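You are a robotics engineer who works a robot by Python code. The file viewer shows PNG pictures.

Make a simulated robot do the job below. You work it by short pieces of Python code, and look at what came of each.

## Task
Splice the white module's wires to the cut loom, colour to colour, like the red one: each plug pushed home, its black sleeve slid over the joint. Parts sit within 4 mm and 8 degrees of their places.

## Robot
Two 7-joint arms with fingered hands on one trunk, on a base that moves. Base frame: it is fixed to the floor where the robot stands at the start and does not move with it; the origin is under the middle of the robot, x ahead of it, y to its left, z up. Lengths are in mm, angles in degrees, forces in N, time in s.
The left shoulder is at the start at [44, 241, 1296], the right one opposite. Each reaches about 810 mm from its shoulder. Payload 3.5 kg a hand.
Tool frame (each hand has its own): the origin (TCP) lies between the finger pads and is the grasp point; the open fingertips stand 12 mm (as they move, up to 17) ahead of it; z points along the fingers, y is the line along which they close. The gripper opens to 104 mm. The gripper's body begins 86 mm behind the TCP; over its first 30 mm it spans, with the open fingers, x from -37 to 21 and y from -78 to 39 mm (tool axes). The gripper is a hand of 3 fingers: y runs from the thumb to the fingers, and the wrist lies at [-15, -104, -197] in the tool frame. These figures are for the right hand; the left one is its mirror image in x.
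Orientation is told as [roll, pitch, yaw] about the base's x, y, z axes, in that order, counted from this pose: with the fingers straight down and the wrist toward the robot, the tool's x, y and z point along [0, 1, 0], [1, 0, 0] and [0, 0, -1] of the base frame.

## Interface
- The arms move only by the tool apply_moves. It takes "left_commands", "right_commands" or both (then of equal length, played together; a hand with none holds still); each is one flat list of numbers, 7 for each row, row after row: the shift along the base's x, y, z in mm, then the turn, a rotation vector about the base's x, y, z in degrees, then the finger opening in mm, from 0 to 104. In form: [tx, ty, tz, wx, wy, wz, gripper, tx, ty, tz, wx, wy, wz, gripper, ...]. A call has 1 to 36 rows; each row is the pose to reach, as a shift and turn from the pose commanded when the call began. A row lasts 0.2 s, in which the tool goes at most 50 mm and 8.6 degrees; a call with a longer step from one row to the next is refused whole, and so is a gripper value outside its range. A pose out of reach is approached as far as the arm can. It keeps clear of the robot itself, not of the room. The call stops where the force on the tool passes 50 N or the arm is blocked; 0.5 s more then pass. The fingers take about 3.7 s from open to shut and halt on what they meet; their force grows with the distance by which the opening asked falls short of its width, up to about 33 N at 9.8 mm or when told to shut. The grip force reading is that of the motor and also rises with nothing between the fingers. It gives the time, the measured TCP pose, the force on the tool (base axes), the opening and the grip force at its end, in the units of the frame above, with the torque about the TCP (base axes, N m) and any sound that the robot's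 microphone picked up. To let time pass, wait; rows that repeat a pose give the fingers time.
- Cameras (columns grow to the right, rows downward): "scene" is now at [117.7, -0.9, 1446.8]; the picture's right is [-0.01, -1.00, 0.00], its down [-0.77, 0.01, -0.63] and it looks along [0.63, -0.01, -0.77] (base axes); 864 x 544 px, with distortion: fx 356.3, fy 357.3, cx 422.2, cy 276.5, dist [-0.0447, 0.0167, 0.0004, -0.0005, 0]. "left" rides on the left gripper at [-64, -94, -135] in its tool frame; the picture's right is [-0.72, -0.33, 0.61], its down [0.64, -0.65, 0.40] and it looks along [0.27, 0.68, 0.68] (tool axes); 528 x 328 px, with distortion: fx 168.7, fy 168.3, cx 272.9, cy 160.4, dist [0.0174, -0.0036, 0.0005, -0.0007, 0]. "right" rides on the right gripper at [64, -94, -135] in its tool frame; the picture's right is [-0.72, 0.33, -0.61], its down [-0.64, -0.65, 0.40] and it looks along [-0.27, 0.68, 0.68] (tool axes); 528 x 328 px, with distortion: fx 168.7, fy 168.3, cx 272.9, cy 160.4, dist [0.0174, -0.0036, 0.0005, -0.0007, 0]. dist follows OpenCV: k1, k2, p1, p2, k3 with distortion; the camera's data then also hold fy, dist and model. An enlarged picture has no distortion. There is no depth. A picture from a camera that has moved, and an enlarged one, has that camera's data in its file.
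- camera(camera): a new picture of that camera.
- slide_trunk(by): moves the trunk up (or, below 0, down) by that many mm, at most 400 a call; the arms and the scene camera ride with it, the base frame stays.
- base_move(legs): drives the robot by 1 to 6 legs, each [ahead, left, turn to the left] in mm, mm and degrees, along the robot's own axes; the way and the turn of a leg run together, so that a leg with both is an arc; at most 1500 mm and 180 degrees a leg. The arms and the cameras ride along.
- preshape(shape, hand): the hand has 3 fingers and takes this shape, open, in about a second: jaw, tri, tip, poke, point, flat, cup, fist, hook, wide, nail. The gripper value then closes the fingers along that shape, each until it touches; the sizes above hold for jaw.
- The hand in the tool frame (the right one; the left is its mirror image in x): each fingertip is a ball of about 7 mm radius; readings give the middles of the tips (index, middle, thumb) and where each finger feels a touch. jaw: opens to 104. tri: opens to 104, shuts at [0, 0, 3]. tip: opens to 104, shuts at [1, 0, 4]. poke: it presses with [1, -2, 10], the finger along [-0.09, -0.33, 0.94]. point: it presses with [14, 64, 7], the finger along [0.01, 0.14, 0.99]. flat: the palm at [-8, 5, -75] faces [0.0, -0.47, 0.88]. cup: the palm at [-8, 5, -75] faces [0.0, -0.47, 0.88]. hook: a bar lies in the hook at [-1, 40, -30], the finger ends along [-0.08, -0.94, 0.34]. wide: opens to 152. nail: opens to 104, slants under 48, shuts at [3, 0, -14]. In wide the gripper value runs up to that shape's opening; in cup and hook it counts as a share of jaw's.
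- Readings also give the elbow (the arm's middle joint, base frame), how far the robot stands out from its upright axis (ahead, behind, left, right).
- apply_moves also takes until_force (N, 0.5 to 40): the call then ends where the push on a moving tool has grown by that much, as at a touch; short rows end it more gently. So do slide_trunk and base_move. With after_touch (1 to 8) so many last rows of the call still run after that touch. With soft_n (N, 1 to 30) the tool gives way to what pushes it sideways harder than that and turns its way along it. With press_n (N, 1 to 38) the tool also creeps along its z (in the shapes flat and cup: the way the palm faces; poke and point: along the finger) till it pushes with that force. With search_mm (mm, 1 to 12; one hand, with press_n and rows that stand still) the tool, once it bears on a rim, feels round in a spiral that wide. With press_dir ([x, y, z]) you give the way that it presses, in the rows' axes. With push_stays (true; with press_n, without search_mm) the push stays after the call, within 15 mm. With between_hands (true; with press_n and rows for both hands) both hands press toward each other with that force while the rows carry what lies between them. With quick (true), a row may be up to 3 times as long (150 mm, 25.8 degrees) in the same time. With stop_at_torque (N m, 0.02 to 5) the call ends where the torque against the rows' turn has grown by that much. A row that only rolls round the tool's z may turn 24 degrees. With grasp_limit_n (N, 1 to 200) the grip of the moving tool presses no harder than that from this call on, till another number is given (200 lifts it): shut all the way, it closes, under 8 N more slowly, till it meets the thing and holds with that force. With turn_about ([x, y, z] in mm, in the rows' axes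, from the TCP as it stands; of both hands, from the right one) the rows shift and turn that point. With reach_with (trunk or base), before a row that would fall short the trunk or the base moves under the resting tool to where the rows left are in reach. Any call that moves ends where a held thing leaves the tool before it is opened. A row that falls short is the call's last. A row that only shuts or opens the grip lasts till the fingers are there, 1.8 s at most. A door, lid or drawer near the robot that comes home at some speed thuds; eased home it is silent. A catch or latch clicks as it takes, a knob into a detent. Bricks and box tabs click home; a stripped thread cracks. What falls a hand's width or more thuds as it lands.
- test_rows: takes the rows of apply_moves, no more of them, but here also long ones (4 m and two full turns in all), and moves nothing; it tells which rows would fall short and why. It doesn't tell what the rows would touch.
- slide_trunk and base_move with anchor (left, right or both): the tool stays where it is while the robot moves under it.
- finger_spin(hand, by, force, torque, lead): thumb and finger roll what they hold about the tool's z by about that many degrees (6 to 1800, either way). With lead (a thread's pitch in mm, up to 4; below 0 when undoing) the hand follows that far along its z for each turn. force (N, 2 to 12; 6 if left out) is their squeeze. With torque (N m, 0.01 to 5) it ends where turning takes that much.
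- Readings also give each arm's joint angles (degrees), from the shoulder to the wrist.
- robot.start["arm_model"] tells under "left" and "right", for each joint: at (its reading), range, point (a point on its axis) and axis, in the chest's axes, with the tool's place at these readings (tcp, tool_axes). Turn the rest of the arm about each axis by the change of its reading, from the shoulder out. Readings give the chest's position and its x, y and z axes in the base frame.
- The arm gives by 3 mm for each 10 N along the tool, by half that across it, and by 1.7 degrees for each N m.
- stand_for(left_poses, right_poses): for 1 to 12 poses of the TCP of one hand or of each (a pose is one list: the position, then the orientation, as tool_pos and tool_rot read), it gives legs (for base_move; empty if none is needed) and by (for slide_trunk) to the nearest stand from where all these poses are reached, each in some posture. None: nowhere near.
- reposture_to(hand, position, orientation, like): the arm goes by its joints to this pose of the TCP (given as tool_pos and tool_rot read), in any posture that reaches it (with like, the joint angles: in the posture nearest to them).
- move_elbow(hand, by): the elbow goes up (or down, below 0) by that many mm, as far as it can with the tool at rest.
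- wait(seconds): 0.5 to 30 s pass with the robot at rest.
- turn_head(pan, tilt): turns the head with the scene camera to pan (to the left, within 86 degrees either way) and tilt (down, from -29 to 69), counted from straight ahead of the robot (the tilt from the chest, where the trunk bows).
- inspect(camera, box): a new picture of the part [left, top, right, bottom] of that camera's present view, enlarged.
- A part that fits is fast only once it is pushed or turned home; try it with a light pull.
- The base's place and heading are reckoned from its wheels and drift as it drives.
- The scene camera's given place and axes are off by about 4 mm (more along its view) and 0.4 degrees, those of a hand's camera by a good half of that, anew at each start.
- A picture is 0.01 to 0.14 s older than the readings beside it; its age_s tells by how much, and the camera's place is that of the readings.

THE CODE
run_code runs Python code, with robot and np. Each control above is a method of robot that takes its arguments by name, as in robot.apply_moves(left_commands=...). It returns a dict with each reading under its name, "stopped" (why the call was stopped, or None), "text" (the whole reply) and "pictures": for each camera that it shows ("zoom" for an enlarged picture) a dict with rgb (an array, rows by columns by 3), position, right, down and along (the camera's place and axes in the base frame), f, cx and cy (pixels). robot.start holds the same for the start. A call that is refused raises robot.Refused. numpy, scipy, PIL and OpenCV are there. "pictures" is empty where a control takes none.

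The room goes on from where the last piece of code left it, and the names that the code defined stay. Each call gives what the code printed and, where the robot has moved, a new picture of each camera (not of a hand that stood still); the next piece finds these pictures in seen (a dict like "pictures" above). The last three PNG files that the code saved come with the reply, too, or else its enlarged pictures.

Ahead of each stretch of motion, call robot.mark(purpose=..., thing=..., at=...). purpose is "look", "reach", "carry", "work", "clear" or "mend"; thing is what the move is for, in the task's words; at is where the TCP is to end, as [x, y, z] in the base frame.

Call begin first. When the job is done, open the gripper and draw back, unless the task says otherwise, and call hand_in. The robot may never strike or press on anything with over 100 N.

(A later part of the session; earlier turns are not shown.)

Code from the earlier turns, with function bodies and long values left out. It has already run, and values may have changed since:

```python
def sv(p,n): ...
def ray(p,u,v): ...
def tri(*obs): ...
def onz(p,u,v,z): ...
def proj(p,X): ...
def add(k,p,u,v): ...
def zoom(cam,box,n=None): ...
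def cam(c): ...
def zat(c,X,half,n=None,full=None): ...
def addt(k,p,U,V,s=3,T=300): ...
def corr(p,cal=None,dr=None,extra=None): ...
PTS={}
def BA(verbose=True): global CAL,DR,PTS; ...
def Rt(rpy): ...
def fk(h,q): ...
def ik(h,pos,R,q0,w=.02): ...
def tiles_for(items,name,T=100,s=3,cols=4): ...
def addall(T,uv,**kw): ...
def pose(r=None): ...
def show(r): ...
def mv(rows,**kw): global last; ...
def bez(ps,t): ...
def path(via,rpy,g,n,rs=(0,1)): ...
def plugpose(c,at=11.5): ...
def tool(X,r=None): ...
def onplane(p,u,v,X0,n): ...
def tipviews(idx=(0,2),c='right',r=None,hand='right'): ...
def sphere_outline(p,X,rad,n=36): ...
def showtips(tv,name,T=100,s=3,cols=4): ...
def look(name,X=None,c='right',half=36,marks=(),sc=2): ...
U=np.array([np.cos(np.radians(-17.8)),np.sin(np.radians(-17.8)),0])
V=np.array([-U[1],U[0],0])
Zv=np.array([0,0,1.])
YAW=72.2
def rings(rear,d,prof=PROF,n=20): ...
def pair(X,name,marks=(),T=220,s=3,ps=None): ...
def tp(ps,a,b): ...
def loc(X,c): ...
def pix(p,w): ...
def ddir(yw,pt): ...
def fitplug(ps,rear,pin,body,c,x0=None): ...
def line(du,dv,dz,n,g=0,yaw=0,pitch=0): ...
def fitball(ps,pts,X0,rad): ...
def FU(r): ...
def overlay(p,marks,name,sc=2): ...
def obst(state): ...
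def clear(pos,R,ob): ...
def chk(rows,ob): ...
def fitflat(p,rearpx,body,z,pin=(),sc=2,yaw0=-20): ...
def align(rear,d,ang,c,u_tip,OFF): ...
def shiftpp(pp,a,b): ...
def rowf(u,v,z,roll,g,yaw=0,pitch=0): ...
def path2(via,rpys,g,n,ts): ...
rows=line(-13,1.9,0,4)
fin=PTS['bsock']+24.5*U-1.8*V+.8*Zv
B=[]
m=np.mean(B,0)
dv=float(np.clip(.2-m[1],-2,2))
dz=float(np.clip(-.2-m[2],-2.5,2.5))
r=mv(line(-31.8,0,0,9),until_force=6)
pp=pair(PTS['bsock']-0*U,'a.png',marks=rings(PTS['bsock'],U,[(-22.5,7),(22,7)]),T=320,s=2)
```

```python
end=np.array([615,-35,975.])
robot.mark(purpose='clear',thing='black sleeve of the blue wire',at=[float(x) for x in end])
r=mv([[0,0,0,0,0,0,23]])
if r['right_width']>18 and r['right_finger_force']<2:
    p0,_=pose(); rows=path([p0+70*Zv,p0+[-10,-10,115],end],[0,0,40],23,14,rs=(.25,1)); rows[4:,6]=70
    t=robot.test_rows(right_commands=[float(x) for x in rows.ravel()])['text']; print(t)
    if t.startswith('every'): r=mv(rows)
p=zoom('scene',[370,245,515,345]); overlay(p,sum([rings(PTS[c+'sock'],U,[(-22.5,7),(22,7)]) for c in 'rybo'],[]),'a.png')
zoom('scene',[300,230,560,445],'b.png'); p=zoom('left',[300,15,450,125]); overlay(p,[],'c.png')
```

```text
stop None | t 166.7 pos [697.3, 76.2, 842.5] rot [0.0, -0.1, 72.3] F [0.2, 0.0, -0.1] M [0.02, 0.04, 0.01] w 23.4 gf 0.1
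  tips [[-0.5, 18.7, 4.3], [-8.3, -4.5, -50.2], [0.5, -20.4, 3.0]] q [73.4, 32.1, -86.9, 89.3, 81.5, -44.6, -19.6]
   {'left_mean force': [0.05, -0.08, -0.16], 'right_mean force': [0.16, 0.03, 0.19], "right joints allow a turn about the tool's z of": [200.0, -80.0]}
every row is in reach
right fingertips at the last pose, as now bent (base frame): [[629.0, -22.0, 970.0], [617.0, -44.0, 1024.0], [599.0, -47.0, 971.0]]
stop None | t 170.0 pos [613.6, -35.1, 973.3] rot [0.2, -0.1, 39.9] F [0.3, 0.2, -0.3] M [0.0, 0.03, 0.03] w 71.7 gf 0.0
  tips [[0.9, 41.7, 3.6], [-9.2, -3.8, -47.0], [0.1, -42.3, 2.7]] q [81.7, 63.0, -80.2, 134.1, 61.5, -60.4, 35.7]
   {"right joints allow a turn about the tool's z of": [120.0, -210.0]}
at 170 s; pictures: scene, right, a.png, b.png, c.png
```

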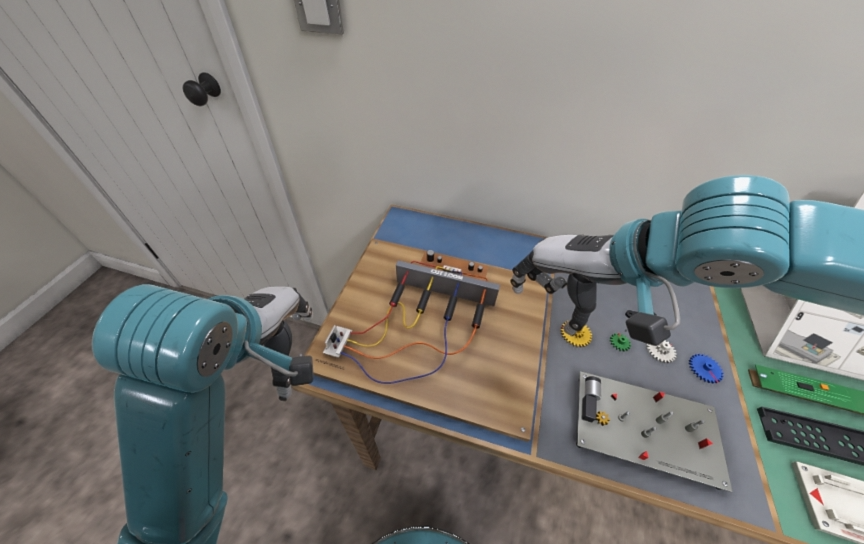

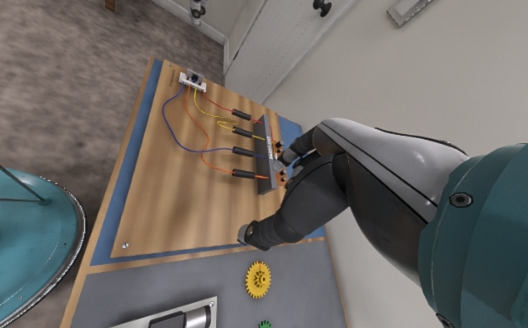

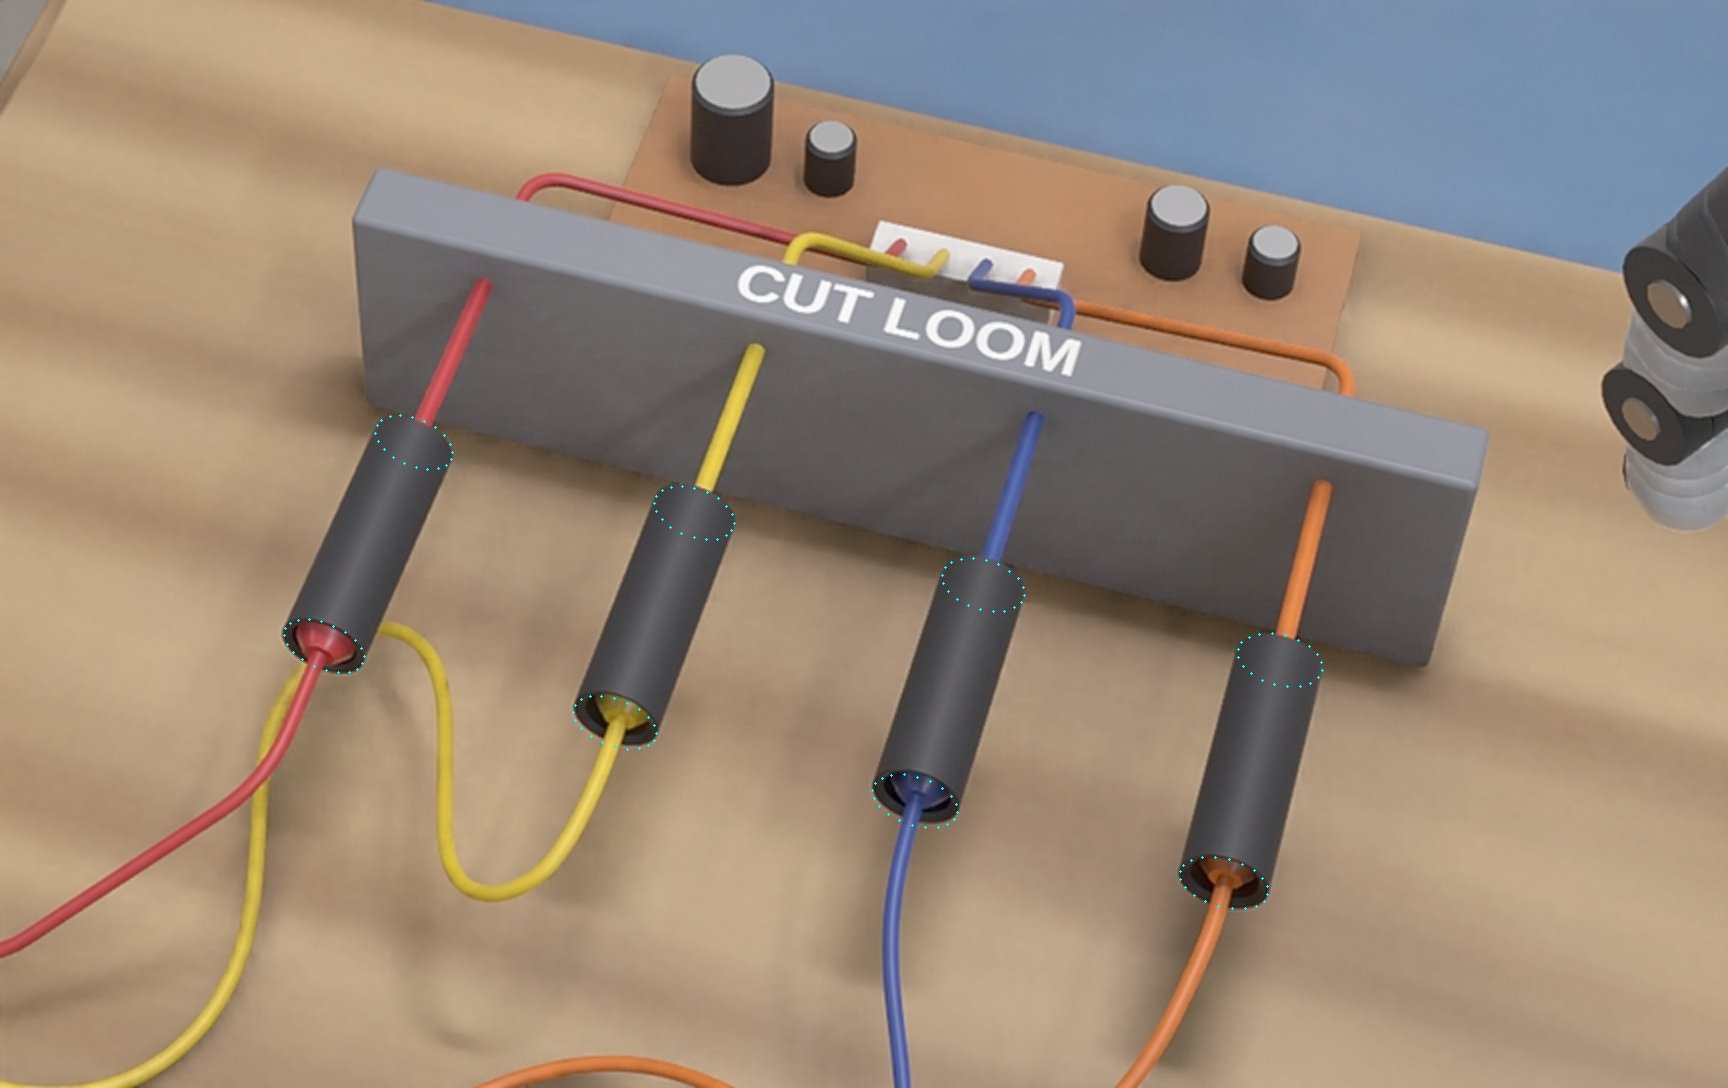

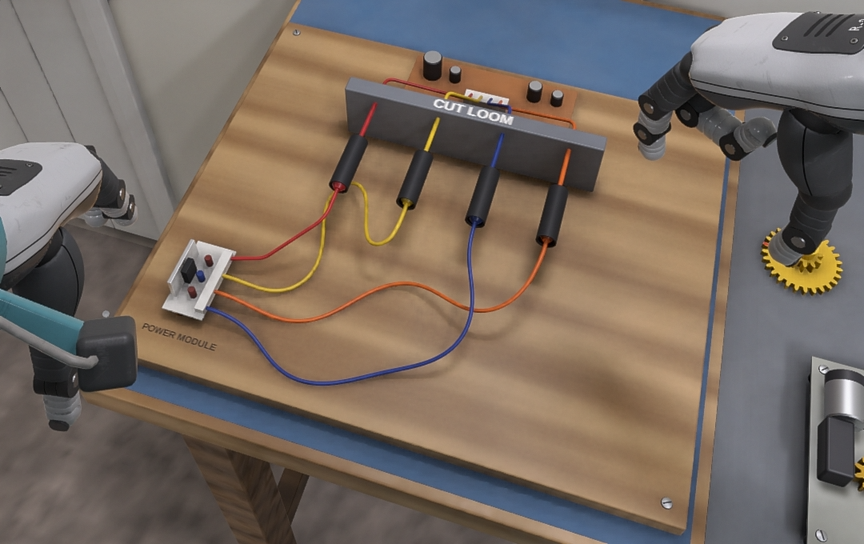

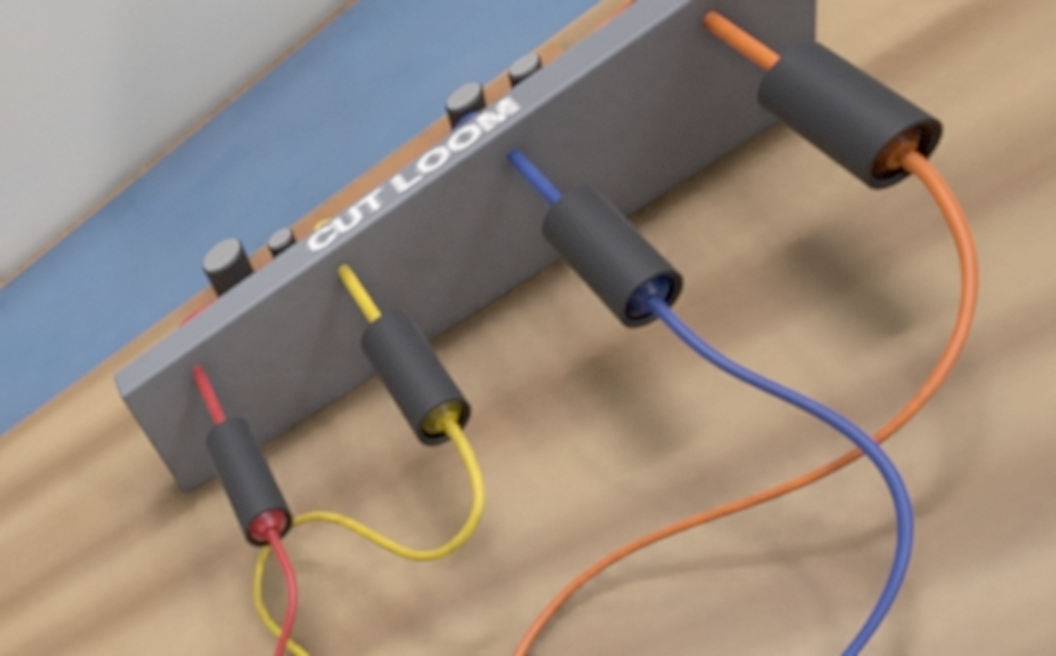

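Request:
hand_in()

```text
Handed in.
```

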